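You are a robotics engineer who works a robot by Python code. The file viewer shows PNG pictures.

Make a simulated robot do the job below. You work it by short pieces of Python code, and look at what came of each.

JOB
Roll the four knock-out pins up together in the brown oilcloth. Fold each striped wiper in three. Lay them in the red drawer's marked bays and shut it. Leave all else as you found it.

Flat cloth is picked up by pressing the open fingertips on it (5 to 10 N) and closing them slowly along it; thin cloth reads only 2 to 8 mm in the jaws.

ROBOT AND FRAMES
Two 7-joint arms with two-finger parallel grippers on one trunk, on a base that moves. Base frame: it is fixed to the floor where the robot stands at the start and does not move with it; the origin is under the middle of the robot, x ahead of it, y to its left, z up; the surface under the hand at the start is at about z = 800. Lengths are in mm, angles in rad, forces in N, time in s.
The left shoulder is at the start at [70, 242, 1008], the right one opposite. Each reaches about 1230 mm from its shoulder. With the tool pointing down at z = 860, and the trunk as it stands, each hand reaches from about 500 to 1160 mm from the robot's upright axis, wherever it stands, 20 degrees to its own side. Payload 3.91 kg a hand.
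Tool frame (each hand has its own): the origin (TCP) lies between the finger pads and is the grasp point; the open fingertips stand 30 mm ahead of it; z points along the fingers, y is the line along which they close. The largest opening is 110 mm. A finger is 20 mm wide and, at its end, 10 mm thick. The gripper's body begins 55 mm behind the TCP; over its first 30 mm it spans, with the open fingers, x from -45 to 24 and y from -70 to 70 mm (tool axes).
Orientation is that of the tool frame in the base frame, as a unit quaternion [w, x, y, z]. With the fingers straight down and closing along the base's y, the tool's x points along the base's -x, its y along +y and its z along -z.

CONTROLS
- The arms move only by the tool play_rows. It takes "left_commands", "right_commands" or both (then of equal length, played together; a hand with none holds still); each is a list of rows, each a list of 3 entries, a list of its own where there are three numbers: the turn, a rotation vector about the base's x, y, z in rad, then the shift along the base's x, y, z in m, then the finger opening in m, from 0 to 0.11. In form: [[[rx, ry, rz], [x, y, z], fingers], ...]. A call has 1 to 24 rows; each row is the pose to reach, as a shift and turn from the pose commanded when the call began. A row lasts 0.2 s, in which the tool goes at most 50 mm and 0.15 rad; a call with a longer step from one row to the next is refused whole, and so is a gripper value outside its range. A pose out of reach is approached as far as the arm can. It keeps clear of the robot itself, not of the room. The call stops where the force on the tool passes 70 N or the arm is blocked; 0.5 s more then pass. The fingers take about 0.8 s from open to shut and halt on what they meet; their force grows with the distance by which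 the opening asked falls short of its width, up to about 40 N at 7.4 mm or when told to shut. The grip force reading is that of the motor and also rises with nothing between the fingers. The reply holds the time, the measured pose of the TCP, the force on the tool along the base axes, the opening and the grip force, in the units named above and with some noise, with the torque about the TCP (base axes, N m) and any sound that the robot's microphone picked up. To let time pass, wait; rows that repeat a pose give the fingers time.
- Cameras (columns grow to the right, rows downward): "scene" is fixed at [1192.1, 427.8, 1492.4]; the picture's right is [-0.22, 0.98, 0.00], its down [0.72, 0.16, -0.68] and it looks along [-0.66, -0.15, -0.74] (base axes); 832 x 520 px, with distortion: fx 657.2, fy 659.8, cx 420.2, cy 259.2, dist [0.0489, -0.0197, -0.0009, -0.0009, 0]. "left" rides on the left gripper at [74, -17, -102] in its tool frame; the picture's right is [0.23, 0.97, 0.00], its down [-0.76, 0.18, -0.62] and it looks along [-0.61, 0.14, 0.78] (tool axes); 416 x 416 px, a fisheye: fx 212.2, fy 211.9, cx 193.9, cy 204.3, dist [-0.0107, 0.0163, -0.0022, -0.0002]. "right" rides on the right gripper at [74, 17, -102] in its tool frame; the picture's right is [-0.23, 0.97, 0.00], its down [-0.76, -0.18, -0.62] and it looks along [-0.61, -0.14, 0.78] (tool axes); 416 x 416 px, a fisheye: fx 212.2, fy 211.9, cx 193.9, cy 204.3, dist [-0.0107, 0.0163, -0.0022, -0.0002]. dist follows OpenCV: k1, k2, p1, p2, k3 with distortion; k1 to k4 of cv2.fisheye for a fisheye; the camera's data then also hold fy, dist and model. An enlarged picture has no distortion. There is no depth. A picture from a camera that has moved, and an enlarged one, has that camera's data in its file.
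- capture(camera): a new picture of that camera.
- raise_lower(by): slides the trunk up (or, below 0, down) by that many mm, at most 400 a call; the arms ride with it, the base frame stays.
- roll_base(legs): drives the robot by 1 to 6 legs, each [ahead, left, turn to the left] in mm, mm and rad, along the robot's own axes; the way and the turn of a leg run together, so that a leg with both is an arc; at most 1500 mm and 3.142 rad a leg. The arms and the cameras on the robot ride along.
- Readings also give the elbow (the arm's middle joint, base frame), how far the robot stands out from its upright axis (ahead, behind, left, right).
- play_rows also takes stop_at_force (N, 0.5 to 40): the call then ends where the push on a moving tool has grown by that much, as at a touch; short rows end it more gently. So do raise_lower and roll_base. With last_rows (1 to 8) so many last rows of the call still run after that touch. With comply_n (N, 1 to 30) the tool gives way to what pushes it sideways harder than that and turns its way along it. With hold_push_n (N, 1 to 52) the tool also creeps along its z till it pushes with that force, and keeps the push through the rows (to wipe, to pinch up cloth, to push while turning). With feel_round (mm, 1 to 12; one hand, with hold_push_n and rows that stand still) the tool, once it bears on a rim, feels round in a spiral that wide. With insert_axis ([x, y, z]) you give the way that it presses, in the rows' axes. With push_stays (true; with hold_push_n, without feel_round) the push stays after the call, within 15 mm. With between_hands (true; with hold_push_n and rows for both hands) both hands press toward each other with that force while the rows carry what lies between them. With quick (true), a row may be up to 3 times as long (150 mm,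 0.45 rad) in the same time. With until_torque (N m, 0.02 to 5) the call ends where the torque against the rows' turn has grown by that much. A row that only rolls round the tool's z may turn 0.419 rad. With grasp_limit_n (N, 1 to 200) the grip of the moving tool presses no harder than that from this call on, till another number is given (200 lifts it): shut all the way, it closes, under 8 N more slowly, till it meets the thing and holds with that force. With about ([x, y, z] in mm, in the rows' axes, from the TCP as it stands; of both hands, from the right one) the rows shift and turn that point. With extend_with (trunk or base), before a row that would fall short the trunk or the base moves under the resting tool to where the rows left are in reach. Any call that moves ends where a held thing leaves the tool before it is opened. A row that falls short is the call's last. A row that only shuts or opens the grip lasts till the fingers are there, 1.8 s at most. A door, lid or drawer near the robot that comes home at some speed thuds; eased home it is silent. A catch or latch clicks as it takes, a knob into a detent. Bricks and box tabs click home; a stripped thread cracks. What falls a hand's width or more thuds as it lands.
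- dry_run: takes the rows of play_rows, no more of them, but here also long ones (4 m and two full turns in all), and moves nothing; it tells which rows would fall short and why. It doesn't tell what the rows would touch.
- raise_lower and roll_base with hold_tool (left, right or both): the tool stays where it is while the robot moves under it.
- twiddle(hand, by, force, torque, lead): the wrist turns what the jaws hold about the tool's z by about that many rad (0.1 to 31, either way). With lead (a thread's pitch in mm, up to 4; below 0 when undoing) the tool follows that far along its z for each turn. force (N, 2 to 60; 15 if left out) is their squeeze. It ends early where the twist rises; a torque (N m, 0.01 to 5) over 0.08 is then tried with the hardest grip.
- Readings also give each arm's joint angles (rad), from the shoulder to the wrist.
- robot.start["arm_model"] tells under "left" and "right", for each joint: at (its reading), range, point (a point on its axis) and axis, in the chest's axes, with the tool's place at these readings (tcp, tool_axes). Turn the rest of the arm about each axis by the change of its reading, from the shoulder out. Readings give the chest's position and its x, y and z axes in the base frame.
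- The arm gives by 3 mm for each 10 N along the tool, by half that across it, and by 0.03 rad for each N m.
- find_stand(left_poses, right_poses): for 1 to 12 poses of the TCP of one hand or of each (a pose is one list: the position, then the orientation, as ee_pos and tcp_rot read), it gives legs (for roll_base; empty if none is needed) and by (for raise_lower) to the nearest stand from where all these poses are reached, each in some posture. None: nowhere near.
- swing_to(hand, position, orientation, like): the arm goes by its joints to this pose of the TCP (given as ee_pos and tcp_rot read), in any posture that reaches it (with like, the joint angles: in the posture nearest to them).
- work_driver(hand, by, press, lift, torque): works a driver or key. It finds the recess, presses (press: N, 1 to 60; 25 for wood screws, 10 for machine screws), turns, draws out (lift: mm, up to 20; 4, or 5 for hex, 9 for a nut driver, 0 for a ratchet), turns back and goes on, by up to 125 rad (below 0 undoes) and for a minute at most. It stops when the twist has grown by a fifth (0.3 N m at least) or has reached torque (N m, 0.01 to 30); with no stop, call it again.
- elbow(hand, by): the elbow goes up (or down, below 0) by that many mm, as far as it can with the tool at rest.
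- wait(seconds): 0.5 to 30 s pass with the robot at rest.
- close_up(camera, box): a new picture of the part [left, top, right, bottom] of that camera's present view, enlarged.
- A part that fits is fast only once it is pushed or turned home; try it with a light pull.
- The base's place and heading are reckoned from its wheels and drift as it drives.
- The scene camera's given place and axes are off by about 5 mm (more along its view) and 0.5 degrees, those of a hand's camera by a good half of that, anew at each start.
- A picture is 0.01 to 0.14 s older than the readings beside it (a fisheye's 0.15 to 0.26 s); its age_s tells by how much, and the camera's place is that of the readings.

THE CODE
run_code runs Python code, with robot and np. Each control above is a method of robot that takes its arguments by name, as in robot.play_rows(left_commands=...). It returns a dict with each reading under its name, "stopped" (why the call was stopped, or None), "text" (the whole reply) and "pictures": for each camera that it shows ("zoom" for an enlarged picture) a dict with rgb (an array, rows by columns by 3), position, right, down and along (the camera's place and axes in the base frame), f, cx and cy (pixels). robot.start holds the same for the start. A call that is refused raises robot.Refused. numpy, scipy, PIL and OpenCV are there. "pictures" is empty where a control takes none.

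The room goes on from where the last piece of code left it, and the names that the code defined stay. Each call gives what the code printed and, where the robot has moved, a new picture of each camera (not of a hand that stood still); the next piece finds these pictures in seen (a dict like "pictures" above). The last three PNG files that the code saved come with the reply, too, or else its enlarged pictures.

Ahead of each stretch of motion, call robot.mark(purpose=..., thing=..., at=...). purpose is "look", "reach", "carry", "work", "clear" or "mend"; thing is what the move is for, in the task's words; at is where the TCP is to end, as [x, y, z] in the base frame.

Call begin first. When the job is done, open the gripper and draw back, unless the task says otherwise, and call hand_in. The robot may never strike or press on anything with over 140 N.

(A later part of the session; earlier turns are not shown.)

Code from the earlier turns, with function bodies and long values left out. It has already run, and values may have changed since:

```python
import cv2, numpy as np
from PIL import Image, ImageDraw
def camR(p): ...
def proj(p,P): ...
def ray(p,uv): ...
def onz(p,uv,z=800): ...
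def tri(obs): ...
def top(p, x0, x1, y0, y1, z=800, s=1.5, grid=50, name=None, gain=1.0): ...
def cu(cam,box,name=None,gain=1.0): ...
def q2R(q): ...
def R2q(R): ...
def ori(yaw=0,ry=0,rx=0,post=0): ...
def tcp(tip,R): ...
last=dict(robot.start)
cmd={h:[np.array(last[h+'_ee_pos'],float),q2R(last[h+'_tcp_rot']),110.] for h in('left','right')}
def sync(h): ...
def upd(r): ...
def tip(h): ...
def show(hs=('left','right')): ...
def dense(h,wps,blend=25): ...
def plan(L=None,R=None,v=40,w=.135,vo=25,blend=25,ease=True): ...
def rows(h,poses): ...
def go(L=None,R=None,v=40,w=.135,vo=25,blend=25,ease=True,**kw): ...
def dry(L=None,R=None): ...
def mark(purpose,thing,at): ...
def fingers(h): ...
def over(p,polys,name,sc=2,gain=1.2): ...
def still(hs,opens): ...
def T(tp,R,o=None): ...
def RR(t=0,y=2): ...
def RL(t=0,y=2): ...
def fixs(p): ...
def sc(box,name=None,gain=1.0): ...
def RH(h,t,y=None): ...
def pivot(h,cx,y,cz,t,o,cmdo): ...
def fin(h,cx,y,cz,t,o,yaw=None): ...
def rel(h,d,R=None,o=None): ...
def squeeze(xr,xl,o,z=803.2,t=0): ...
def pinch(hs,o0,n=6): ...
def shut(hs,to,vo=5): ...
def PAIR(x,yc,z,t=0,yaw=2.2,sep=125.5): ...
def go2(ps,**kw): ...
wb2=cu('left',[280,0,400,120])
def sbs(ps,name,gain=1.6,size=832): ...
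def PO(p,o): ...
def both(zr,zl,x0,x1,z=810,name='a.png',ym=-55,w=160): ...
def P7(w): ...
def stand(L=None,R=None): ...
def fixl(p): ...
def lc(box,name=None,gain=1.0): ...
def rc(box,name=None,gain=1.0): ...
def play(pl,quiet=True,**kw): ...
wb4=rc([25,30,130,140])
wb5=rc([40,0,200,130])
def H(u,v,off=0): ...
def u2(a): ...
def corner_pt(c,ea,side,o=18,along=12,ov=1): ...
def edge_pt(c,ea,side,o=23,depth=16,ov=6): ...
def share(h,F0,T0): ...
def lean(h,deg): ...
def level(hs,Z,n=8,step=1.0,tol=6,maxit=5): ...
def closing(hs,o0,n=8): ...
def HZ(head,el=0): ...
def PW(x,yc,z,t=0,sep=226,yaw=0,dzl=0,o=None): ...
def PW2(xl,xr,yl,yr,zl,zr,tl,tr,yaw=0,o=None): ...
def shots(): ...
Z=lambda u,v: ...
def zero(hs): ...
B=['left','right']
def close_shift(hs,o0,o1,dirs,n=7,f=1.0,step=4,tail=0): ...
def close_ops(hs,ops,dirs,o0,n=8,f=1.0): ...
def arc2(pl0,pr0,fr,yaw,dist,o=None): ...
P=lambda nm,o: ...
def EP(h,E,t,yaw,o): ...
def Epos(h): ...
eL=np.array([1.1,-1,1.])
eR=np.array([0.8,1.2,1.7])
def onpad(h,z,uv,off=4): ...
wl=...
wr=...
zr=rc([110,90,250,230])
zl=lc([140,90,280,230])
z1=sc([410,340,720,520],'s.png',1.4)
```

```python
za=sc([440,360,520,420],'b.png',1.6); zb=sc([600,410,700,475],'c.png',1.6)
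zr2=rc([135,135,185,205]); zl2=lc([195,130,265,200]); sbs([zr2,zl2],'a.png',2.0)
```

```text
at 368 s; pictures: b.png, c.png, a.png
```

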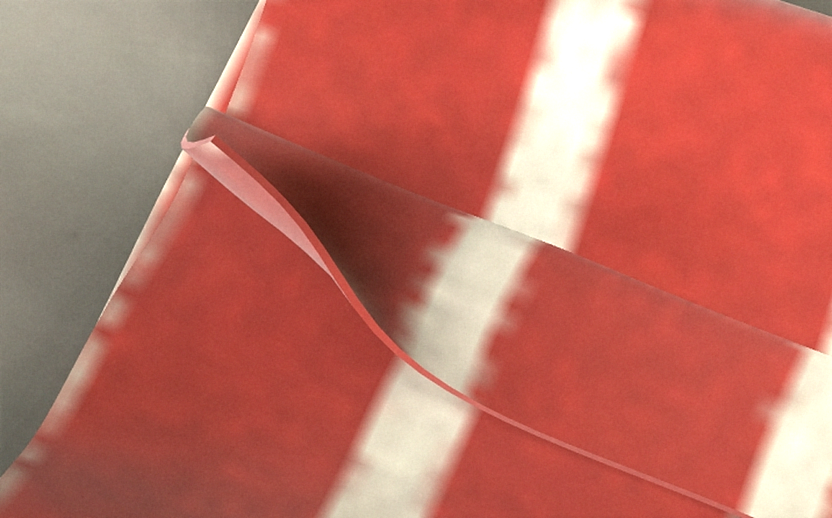

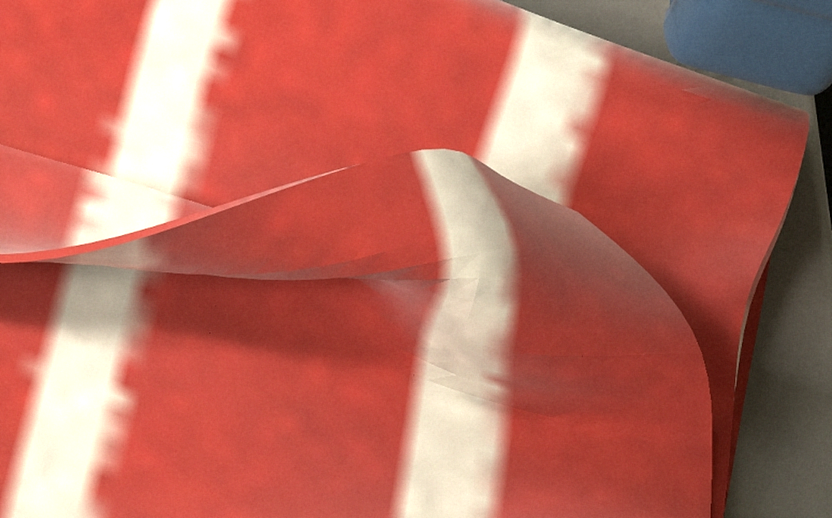

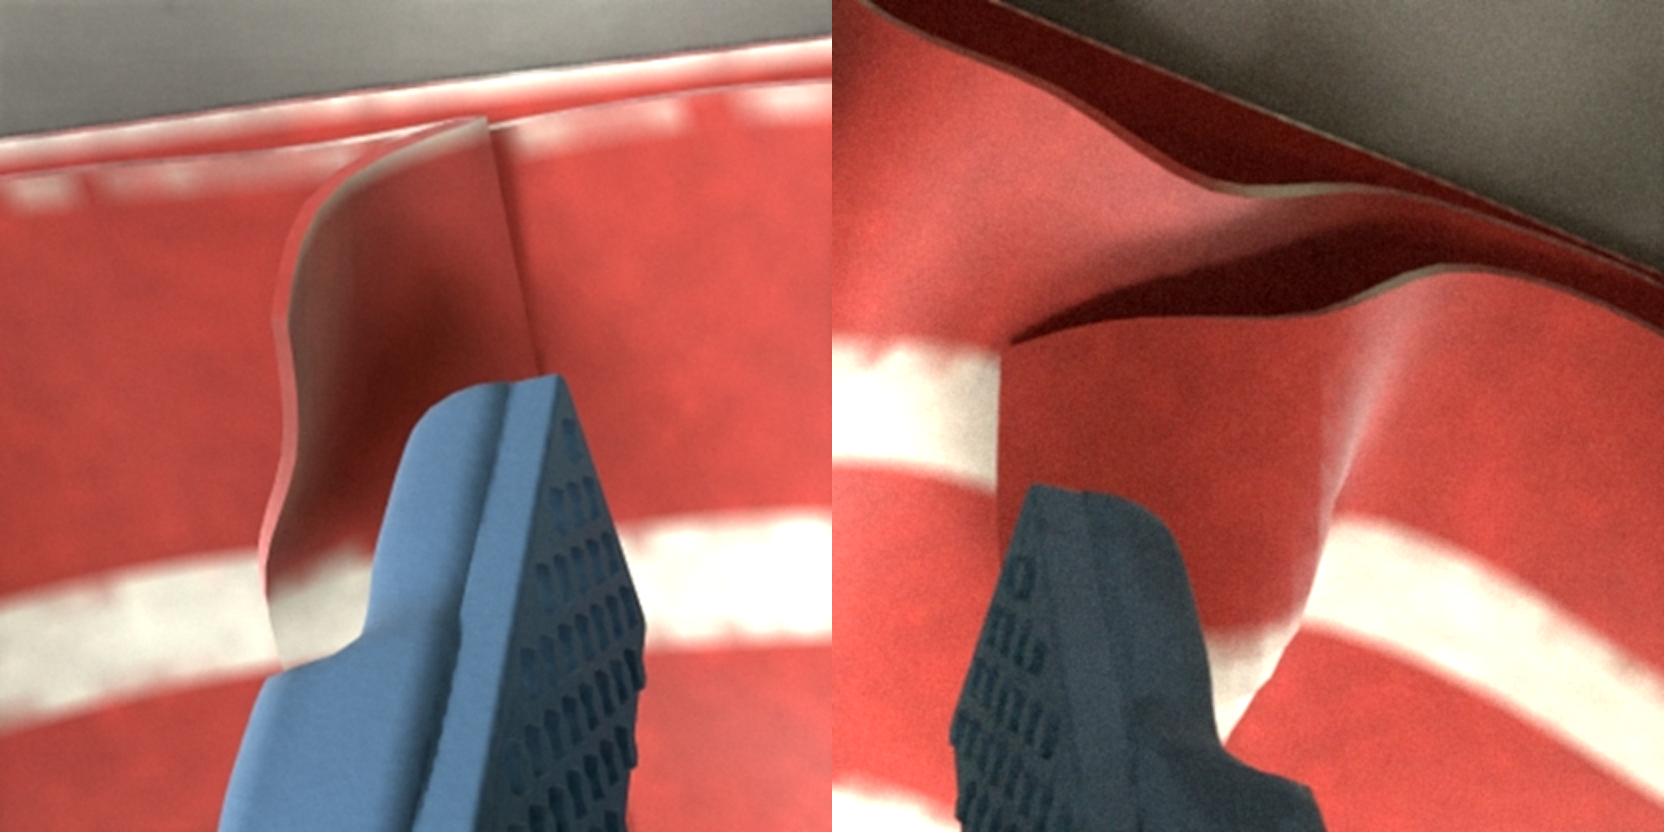

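```python
for uv in [(288,440),(285,480),(272,520)]: P('R corner',tri([(za,(213,137)),(zr2,H(*uv))]))
P('R bend',tri([(za,(182,143)),(zr2,H(300,235))]))
P('R crease',tri([(za,(207,108)),(zr2,H(486,119))]))
P('R stripe-',tri([(za,(400,350)),(zr2,H(268,595))]))
P('L corner',tri([(zb,(572,208)),(zl2,H(1003,348,832))]))
P('L fold1',tri([(zb,(808,114)),(zl,H(1143,253,832))]))
def epi(zs,pts,zh,name,zs_=(803,810,820,830,840),gain=2.2,s=2.4):
    im=cv2.resize(np.clip(zh['rgb']*gain,0,255).astype(np.uint8),None,fx=s,fy=s,interpolation=cv2.INTER_CUBIC)
    for j,uv in enumerate(pts):
        Q=[onz(zs,uv,z)[0] for z in zs_]; q=(proj(zh,Q)+.5)*s-.5
        cv2.polylines(im,[q.round().astype(np.int32)],False,(0,255,255),1)
        for qq in q: cv2.circle(im,tuple(int(a) for a in qq.round()),2,(255,255,0),-1)
        cv2.putText(im,str(j),tuple(int(a) for a in q[0].round()+[4,0]),0,.5,(0,255,0),1)
        print(j,np.round(Q[0],1),np.round(Q[3],1))
    Image.fromarray(im).save(name)
zl3=lc([180,130,280,230])
epi(zb,[(572,208),(470,153),(413,151),(340,170),(210,210),(140,234),(65,252),(690,335)],zl3,'b.png')
epi(za,[(213,137),(255,172),(290,210),(340,290)],zr2,'a.png',gain=1.9)
```

```text
R corner [773.5 383.5 829.7] [3.4, 3.4]
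R corner [774.7 384.4 832.5] [4.3, 4.3]
R corner [776.3 385.1 835.7] [4.9, 4.9]
R bend [768.3 376.4 815.8] [0.8, 0.8]
R crease [753.5 377.4 802.1] [0.5, 0.5]
R stripe- [788.  410.3 806.3] [0.7, 0.7]
L corner [780.9 624.5 805.4] [3.7, 3.7]
L fold1 [760.2 656.4 808.9] [4.2, 4.2]
0 [782.7 627.3 803. ] [798.7 619.5 830. ]
1 [777.1 613.4 803. ] [793.3 606.1 830. ]
2 [778.6 605.5 803. ] [794.8 598.5 830. ]
3 [783.9 595.3 803. ] [799.9 588.7 830. ]
4 [794.3 577.3 803. ] [809.9 571.5 830. ]
5 [800.2 567.7 803. ] [815.6 562.3 830. ]
6 [805.4 557.5 803. ] [820.5 552.4 830. ]
7 [798.9 642.8 803. ] [814.3 634.4 830. ]
0 [758.9 378.8 803. ] [775.9 380.7 830. ]
1 [763.2 385.5 803. ] [780.  387.2 830. ]
2 [768.1 391.3 803. ] [784.7 392.7 830. ]
3 [779.1 400.2 803. ] [795.2 401.3 830. ]
at 368 s; pictures: b.png, a.png
```

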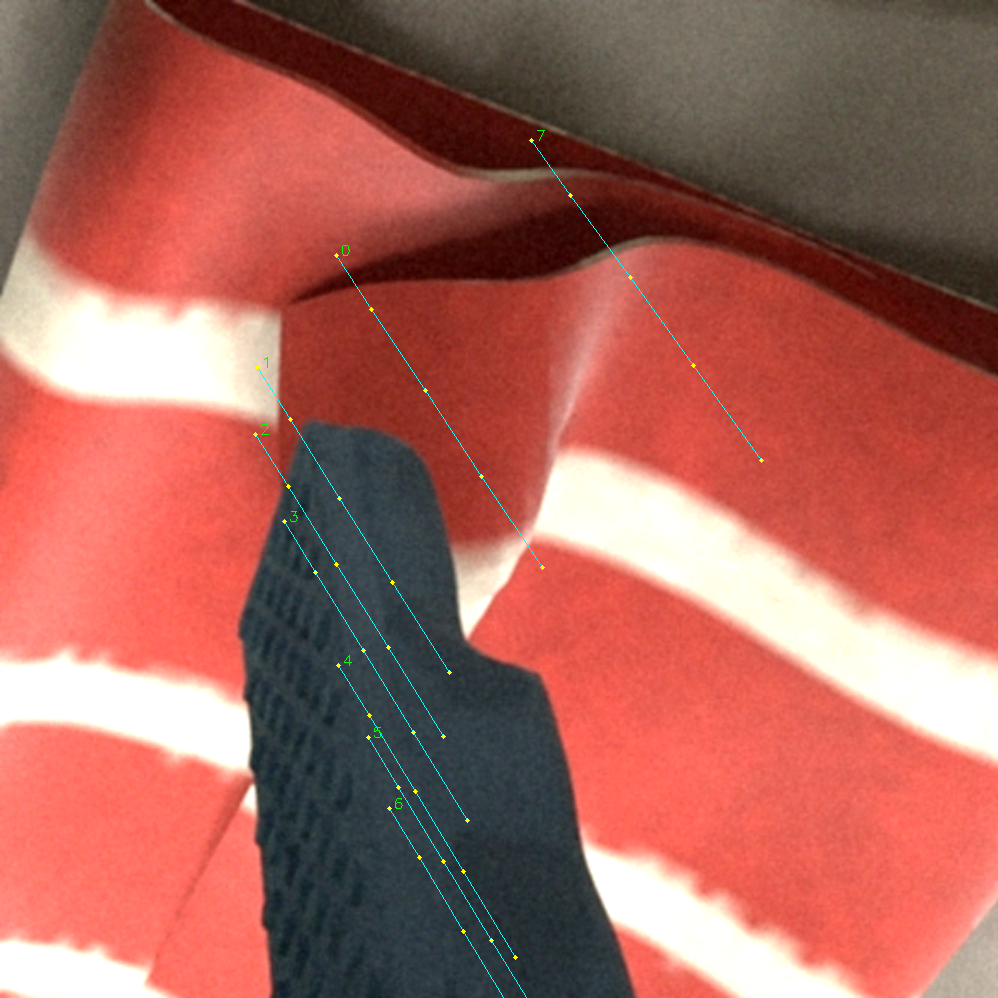

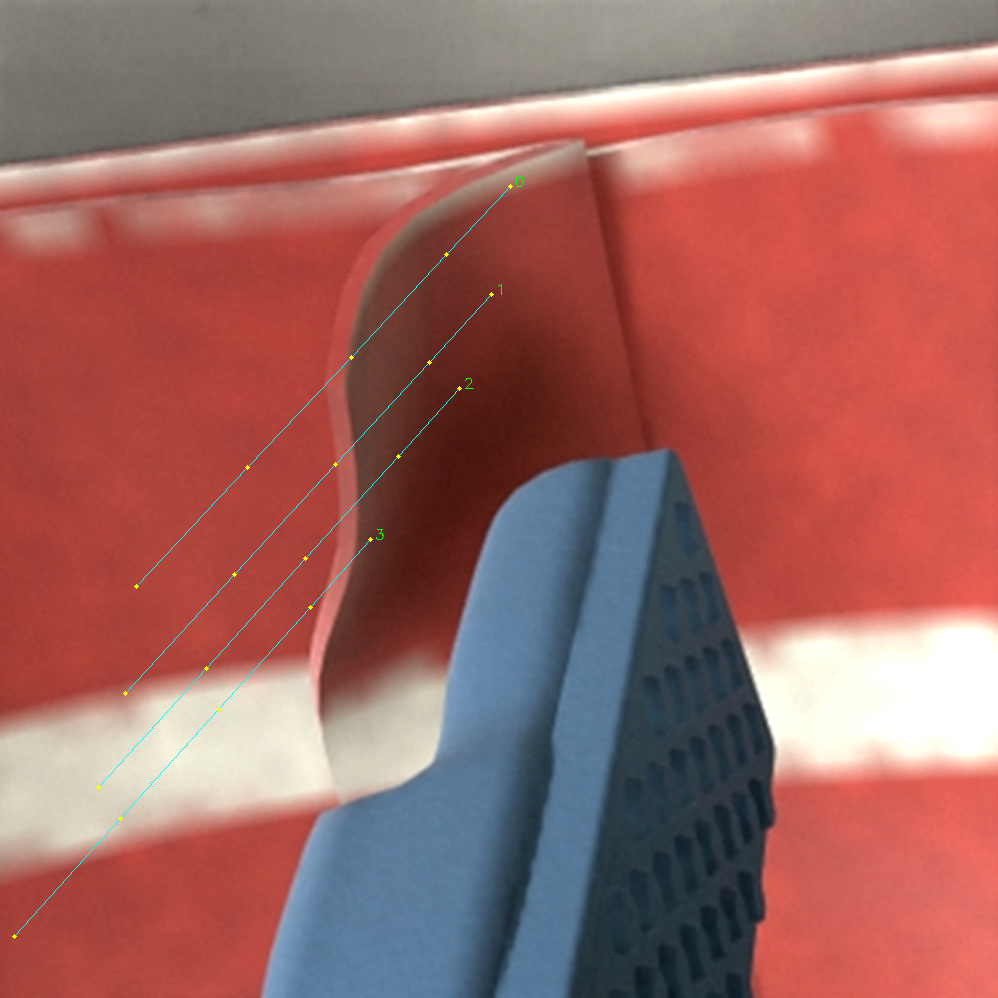

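```python
RgR=RR(25,-27); aR=RgR.apply([0,0,1]); GR=np.array([766,383,812.5])
RgL=RL(0,15)
eR=np.array([1,1,1.6]); eL=np.array([1.2,-0.8,0.8])
wl=[T([790,598,860],RL(2,6),26),T(np.array([806,577,846])+eL,RgL,26)]
wr=[T([765,378,850],RR(16,-17),20),T(GR-17*aR+eR,RgR,17)]
mark('mend','red striped wiper',tcp(GR,RgR))
go(L=wl,R=wr,v=[18,12],blend=8)
show()
zr=rc([150,110,240,200]); zl=lc([140,100,260,220]); sbs([zr,zl],'a.png',1.8)
print(onz(z1,[(122,123),(225,160),(330,202),(440,243),(545,278),(660,345)],805).round(1))
```

```text
left tcp [805.6 577.  876.4] tip [805.4 577.1 846.4] F [0.8, 1.0, -0.1] open 25.5 gf 0.1 q [ 1.11  1.12 -1.57  2.22  1.15 -1.37 -0.17] err [-1.6  0.8 -0.4]
right tcp [783.2 374.5 855.2] tip [771.9 380.1 828. ] F [0.3, -0.5, -0.3] open 17.0 gf 0.1 q [ 1.01  0.45 -1.48  1.92  1.44 -1.45  0.33] err [-1.5 -0.5 -1.5]
[[757.  376.6 805. ]
 [765.8 424.6 805. ]
 [776.5 472.2 805. ]
 [785.9 520.2 805. ]
 [792.7 564.4 805. ]
 [812.9 611.2 805. ]]
at 370 s; pictures: scene, right, left, a.png
```

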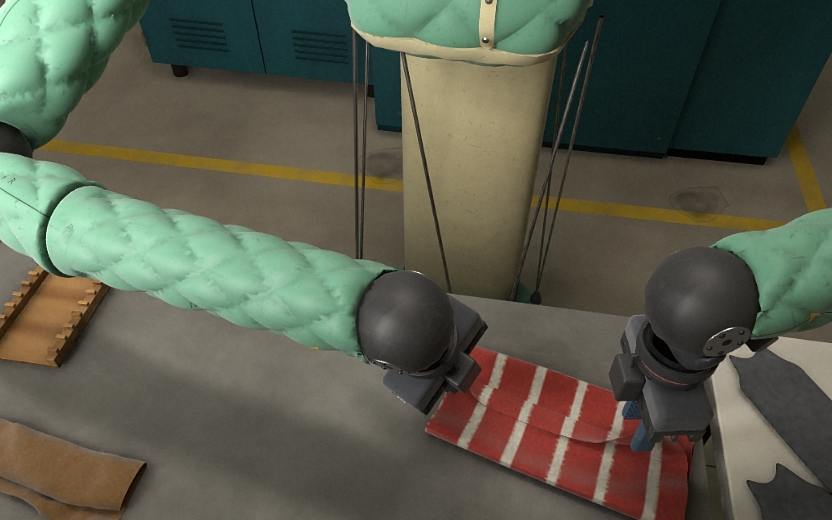

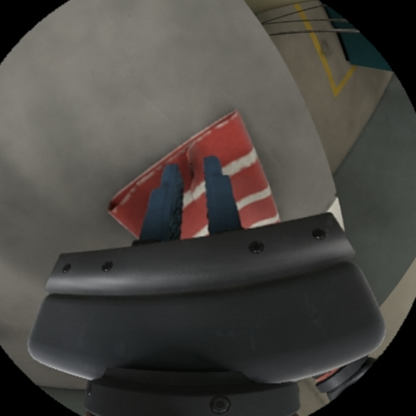

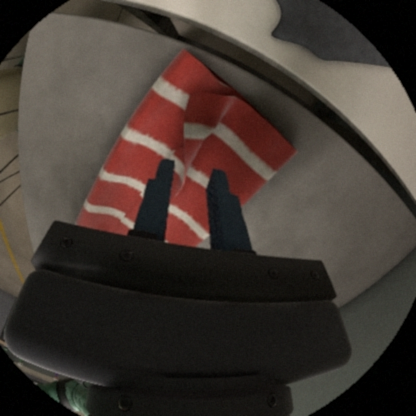

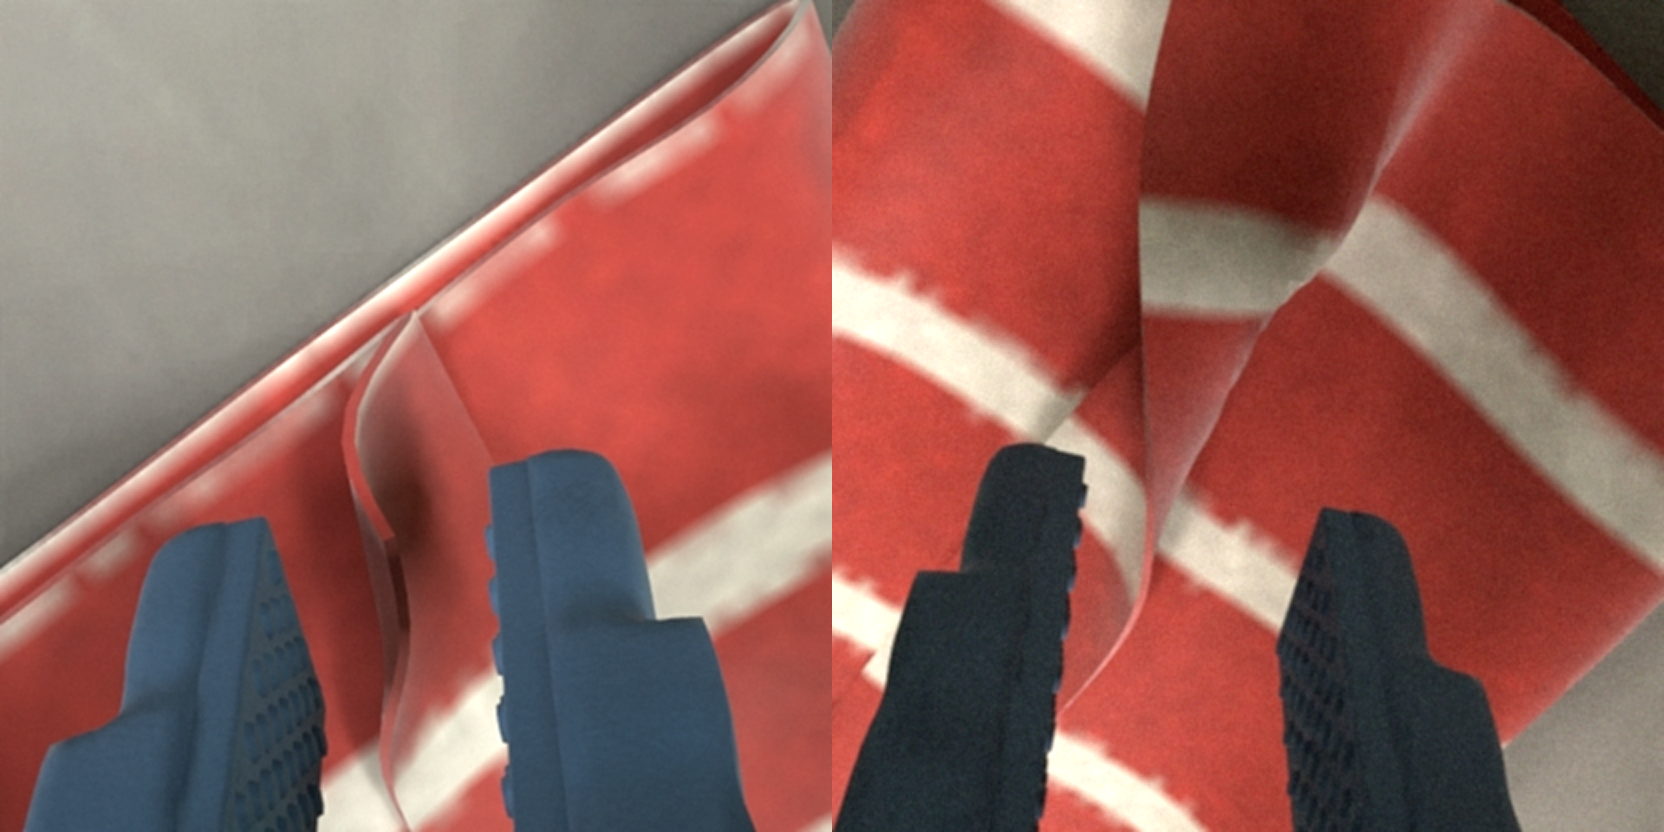

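```python
P('st5+',tri([(zb,(470,153)),(zl,H(1140,198,832))]))
P('st5-',tri([(zb,(413,151)),(zl,H(1143,313,832))]))
P('st4+',tri([(zb,(140,234)),(zl,H(1140,600,832))]))
epi(zb,[(470,153),(413,151),(340,170),(275,190),(210,210),(140,234),(65,252)],zl,'b.png')
```

```text
st5+ [787.6 605.1 824.6] [3.4, 3.4]
st5- [793.  595.7 831.3] [3.5, 3.5]
st4+ [811.1 559.8 828.3] [4.3, 4.3]
0 [777.1 613.4 803. ] [793.3 606.1 830. ]
1 [778.6 605.5 803. ] [794.8 598.5 830. ]
2 [783.9 595.3 803. ] [799.9 588.7 830. ]
3 [789.1 586.3 803. ] [804.9 580.1 830. ]
4 [794.3 577.3 803. ] [809.9 571.5 830. ]
5 [800.2 567.7 803. ] [815.6 562.3 830. ]
6 [805.4 557.5 803. ] [820.5 552.4 830. ]
at 370 s; pictures: b.png
```

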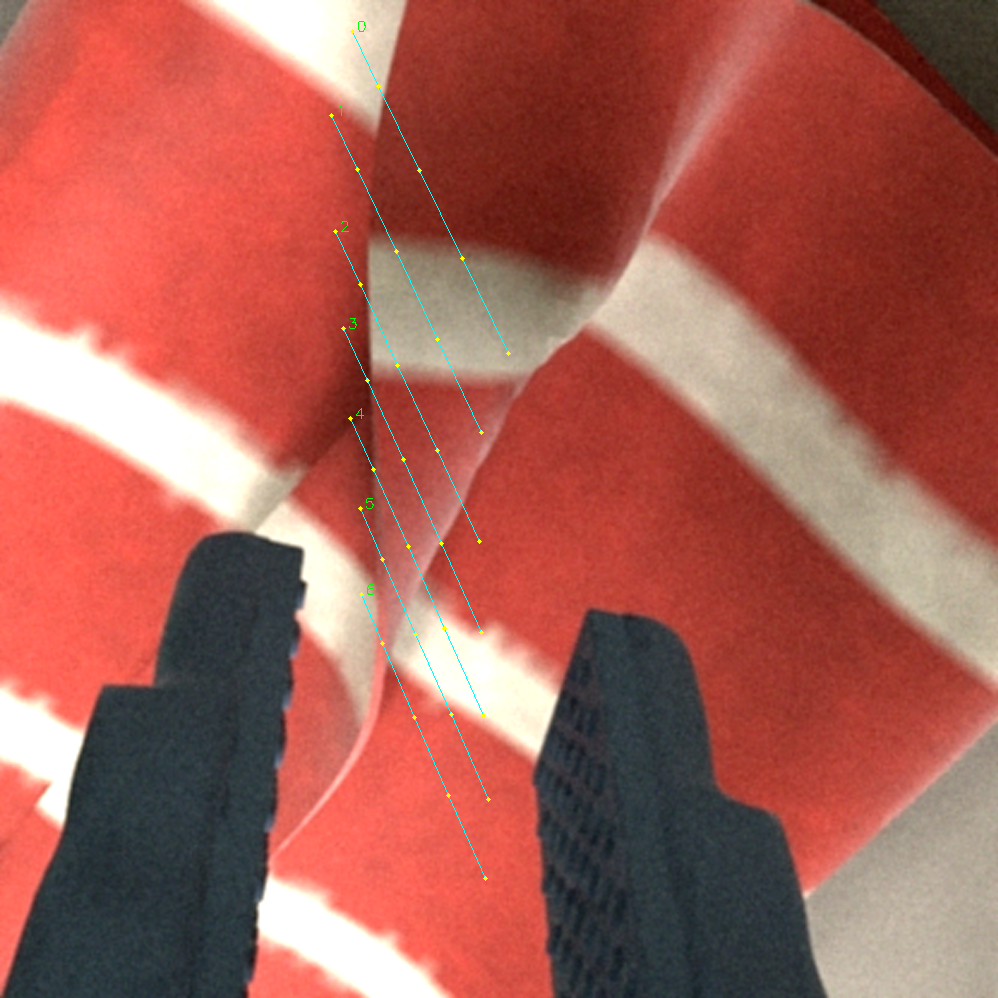

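```python
print(onz(zl,[H(1143-832,313),H(1146-832,420),H(1150-832,520),H(1140-832,600)],831).round(1))
print(onz(zl,[H(1270-832,315),H(1215-832,420),H(1170-832,520)],816).round(1))
Ek=onz(zl,[H(1146-832,420)],831)[0]; GL=np.array([Ek[0]+3,Ek[1],817.5])
print(GL)
if abs(GL[0]-803)<8 and abs(GL[1]-580)<12:
    go(L=[T(GL+eL+[0,0,18],RgL,26),T(GL+eL,RgL,26)],R=[T(GR-8*aR+eR,RgR,17),T(GR+eR,RgR,17)],v=9,blend=3,ease=False)
    zr=rc([150,110,240,200]); zl=lc([150,115,240,205]); sbs([zr,zl],'a.png',1.8)
show()
```

```text
[[790.9 592.8 831. ]
 [797.  581.2 831. ]
 [803.5 569.2 831. ]
 [807.7 557.9 831. ]]
[[807.1 594.9 816. ]
 [807.7 579.1 816. ]
 [809.3 562.9 816. ]]
[800.033 581.218 817.5  ]
left tcp [799.8 581.3 847.9] tip [799.6 581.4 817.9] F [0.7, 0.5, -0.1] open 25.5 gf 0.1 q [ 1.07  1.12 -1.59  2.2   1.11 -1.34 -0.17] err [-1.4  0.9 -0.4]
right tcp [776.9 377.6 839.9] tip [765.6 383.2 812.7] F [0.5, 0.1, 0.6] open 17.0 gf 0.0 q [ 0.99  0.44 -1.49  1.92  1.42 -1.44  0.33] err [-1.4 -0.6 -1.4]
at 372 s; pictures: scene, right, left, a.png
```

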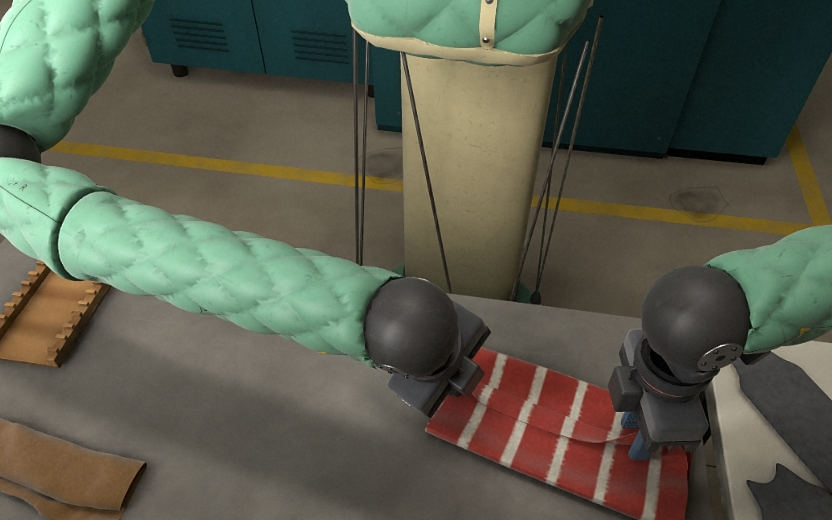

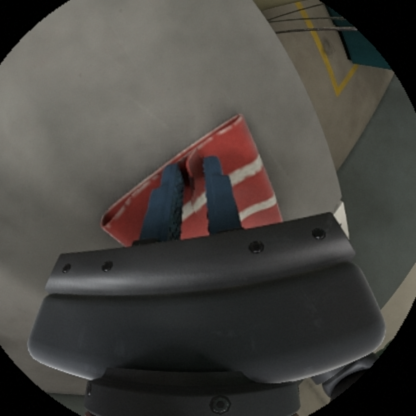

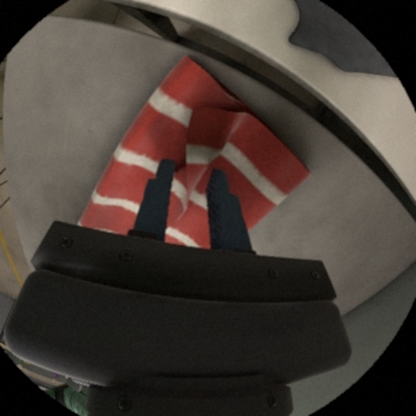

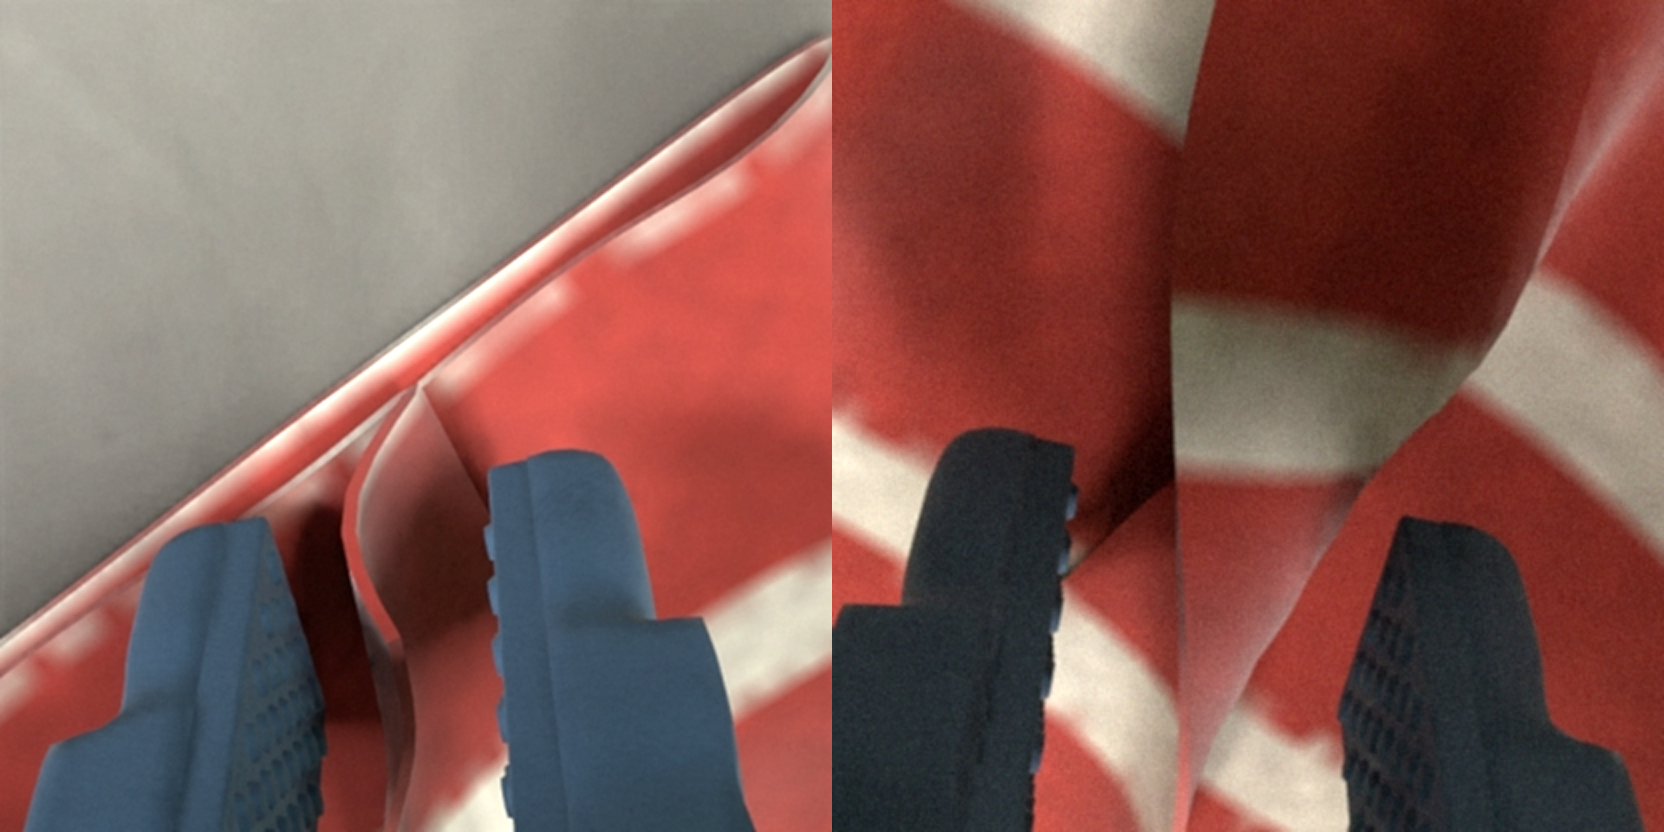

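```python
print('fold1',onz(z1,[(245,70),(465,142),(690,224),(775,255)],808).round(1)); print('fold2',onz(z1,[(42,275),(380,417),(505,468)],808).round(1))
play(still(B,[10,3,0,0]))
show()
if min(last['left_opening'],last['right_opening'])>0.5:
    YW=-11.5; n_=u2(YW); e_=u2(YW+90)
    c0=np.array([773,485,0.])
    def PP(dx,z,t,sep,c=c0,o=0,yw=YW):
        n=u2(yw); e=u2(yw+90); cc=c+n*dx+[0,0,z]
        return T(cc+e*sep/2+eL,RL(t,yw),o),T(cc-e*sep/2+eR,RR(t,yw),o)
    w=[PP(2,842,0,207),PP(-14,856,-18,213)]
    mark('mend','red striped wiper',w[-1][1][0])
    go2(w,v=12,blend=6)
    show()
z1=sc([410,320,720,520],'s.png',1.4)
```

```text
fold1 [[718.6 426.7 808. ]
 [735.  527.4 808. ]
 [754.9 623.9 808. ]
 [762.1 658.7 808. ]]
fold2 [[839.6 357.6 808. ]
 [870.2 501.5 808. ]
 [880.1 550.8 808. ]]
left tcp [800.3 581.7 847.9] tip [800.  581.8 817.9] F [0.9, 0.5, 0.2] open 1.9 gf 40.0 q [ 1.07  1.12 -1.58  2.2   1.11 -1.34 -0.18] err [-0.9  1.3 -0.4]
right tcp [777.4 377.9 839.6] tip [766.  383.6 812.4] F [0.4, -0.4, -0.1] open 1.9 gf 40.5 q [ 0.99  0.44 -1.49  1.91  1.43 -1.44  0.32] err [-0.9 -0.3 -1.7]
left tcp [770.7 592.5 885. ] tip [779.6 590.7 856.4] F [0.2, -3.3, 0.2] open 1.9 gf 40.5 q [ 1.06  1.26 -1.62  2.39  0.78 -1.17 -0.49] err [-1.9 -0.7 -0.3]
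right tcp [729.1 386.9 885.1] tip [738.2 385.1 856.6] F [0.9, 3.5, 0.4] open 1.9 gf 40.0 q [ 1.18  0.31 -1.76  2.2   0.81 -1.72  0.54] err [-0.9  0.6 -1. ]
at 376 s; pictures: scene, right, left, s.png
```

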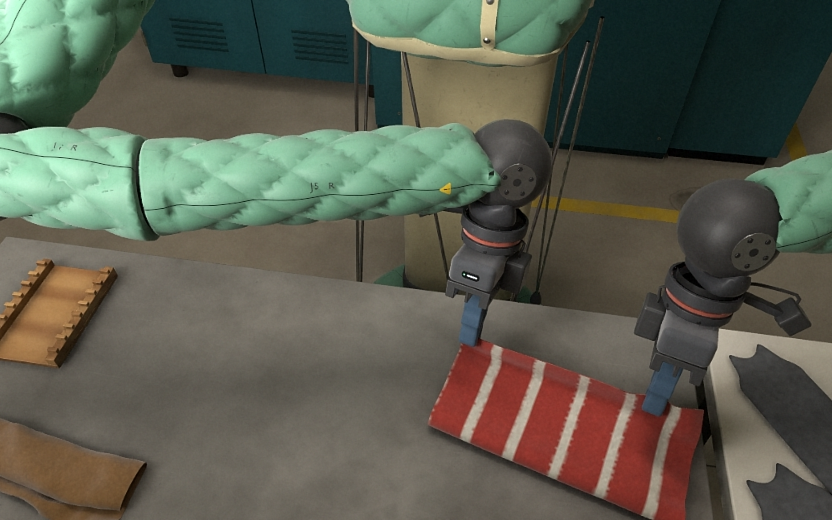

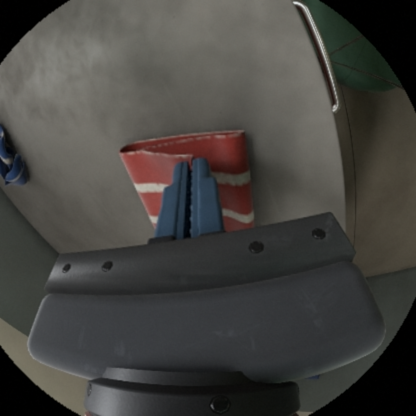

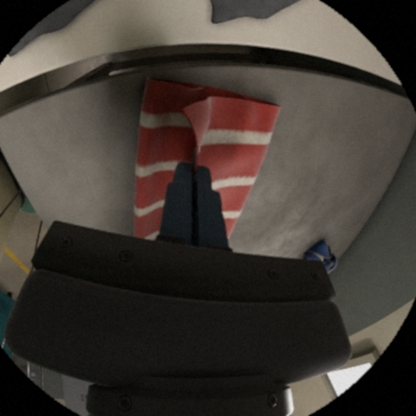

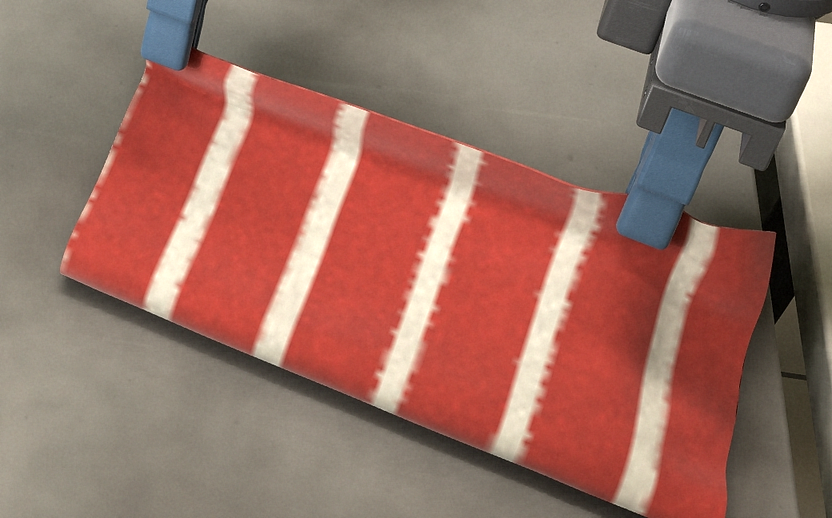

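```python
w=[PP(-24,846,-34,207),PP(-29,826,-46,207)]
mark('work','red striped wiper',w[-1][1][0])
go2(w,v=[12,10],blend=6); show()
ax_=RR(-46,YW).apply([0,0,1])
mark('clear','red striped wiper',cmd['right'][0]-40*ax_+[0,0,50])
go(L=[rel('left',-2*ax_,None,14)],R=[rel('right',-2*ax_,None,14)],vo=8,ease=False)
go(L=[rel('left',-28*ax_,None,16),T(tip('left')-30*ax_+[0,0,60],RL(-25,YW),24)],R=[rel('right',-28*ax_,None,16),T(tip('right')-30*ax_+[0,0,60],RR(-25,YW),24)],v=[14,26],blend=10)
z1=sc([410,320,720,520],'s.png',1.4)
a=top(z1,680,920,330,680,z=807,s=3,grid=20,gain=1.3,name='a.png')
```

```text
left tcp [744.1 596.2 847.4] tip [765.  591.9 826.3] F [0.5, 0.4, 0.2] open 1.9 gf 40.0 q [ 0.8   1.33 -1.66  2.43 -0.1  -0.96 -0.08] err [-1.2  0.5 -0.2]
right tcp [702.9 394.4 846.4] tip [724.1 390.  825.6] F [0.4, 0.1, 0.7] open 1.9 gf 39.9 q [ 1.18  0.14 -2.04  2.18  0.38 -1.99  0.74] err [-0.9 -0.3 -2. ]
  >> left hand out of reach, approached as far as the arm can: row 5 (row 5: joint 4 at its end (1 is at the shoulder); short by 24.0 mm and 0.122 rad)
OFF TARGET ['left']
at 380 s; pictures: scene, right, left, s.png, a.png
```

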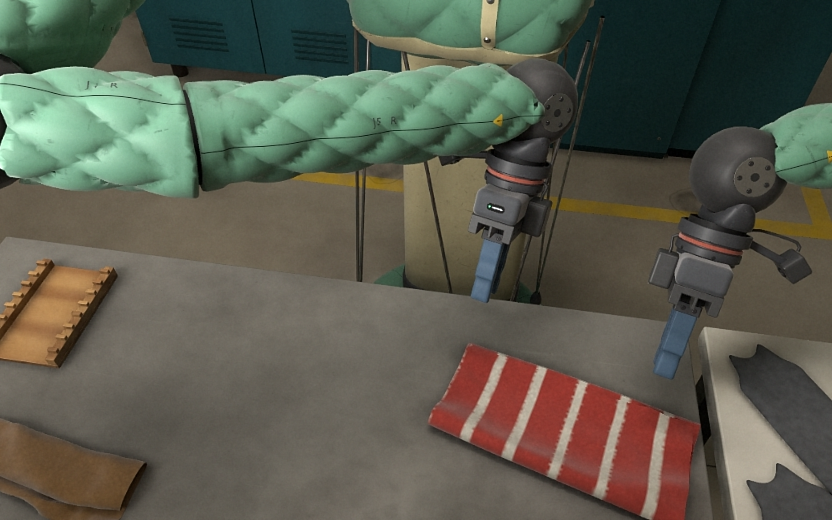

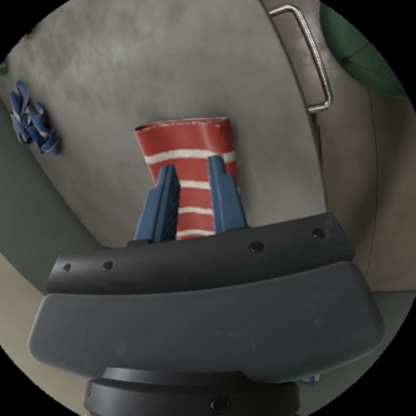

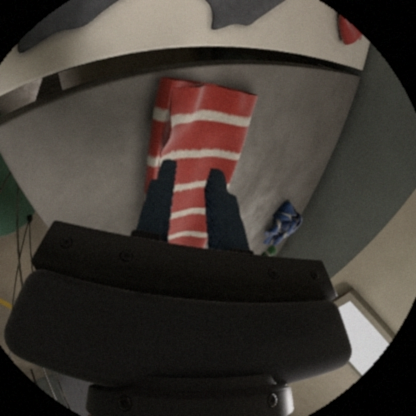

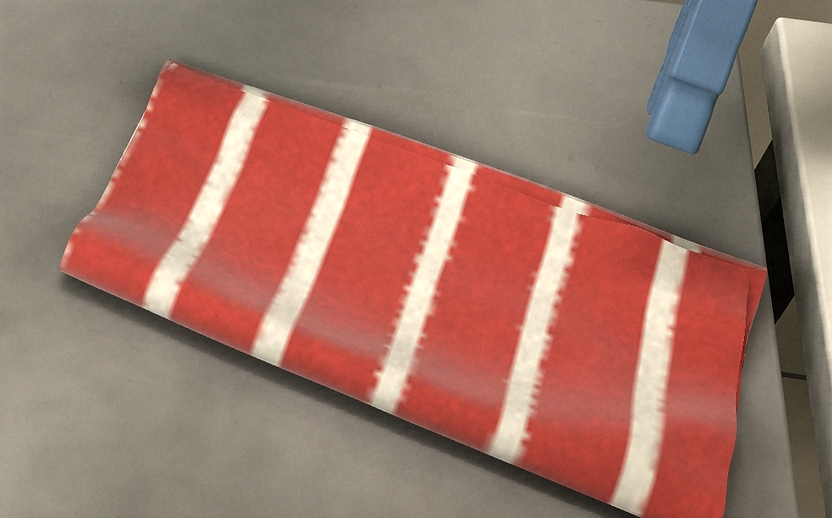

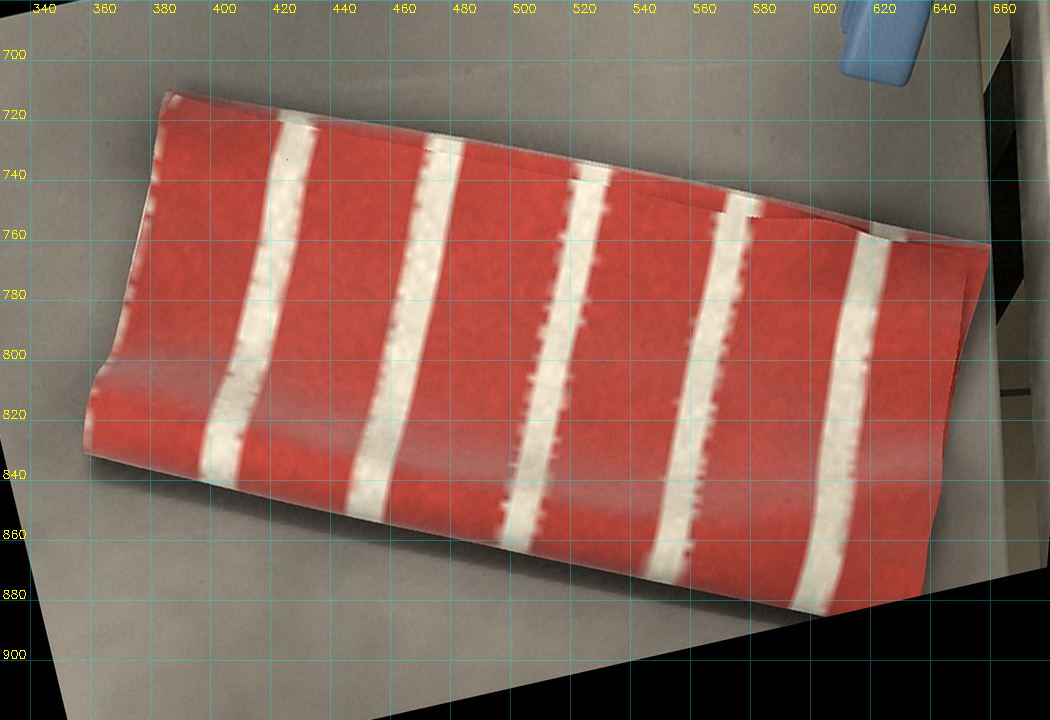

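```python
show()
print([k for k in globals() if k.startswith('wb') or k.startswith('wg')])
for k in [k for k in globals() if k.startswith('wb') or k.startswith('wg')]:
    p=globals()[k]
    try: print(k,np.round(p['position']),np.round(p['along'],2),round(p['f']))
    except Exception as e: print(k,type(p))
sbs([wb4,wb5],'a.png',1.5)
zr=rc([0,70,90,165]); sbs([wb2,zr],'b.png',1.5)
```

```text
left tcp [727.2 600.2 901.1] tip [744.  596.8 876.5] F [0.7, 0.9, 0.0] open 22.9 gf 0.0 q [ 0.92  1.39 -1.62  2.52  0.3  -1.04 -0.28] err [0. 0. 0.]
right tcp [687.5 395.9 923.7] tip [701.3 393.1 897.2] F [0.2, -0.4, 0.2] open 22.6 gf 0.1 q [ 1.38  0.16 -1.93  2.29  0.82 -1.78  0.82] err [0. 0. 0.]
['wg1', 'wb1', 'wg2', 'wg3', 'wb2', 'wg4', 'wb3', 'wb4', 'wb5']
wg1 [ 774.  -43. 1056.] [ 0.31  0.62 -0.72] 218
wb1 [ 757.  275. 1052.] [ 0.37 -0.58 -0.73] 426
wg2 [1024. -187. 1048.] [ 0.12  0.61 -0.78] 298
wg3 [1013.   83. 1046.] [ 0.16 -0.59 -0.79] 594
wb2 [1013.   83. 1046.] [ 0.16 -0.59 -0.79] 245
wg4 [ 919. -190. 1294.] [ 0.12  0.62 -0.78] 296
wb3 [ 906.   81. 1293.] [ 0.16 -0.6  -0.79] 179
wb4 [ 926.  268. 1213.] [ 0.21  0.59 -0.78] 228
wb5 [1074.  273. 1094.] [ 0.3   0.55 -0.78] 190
at 380 s; pictures: a.png, b.png
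```

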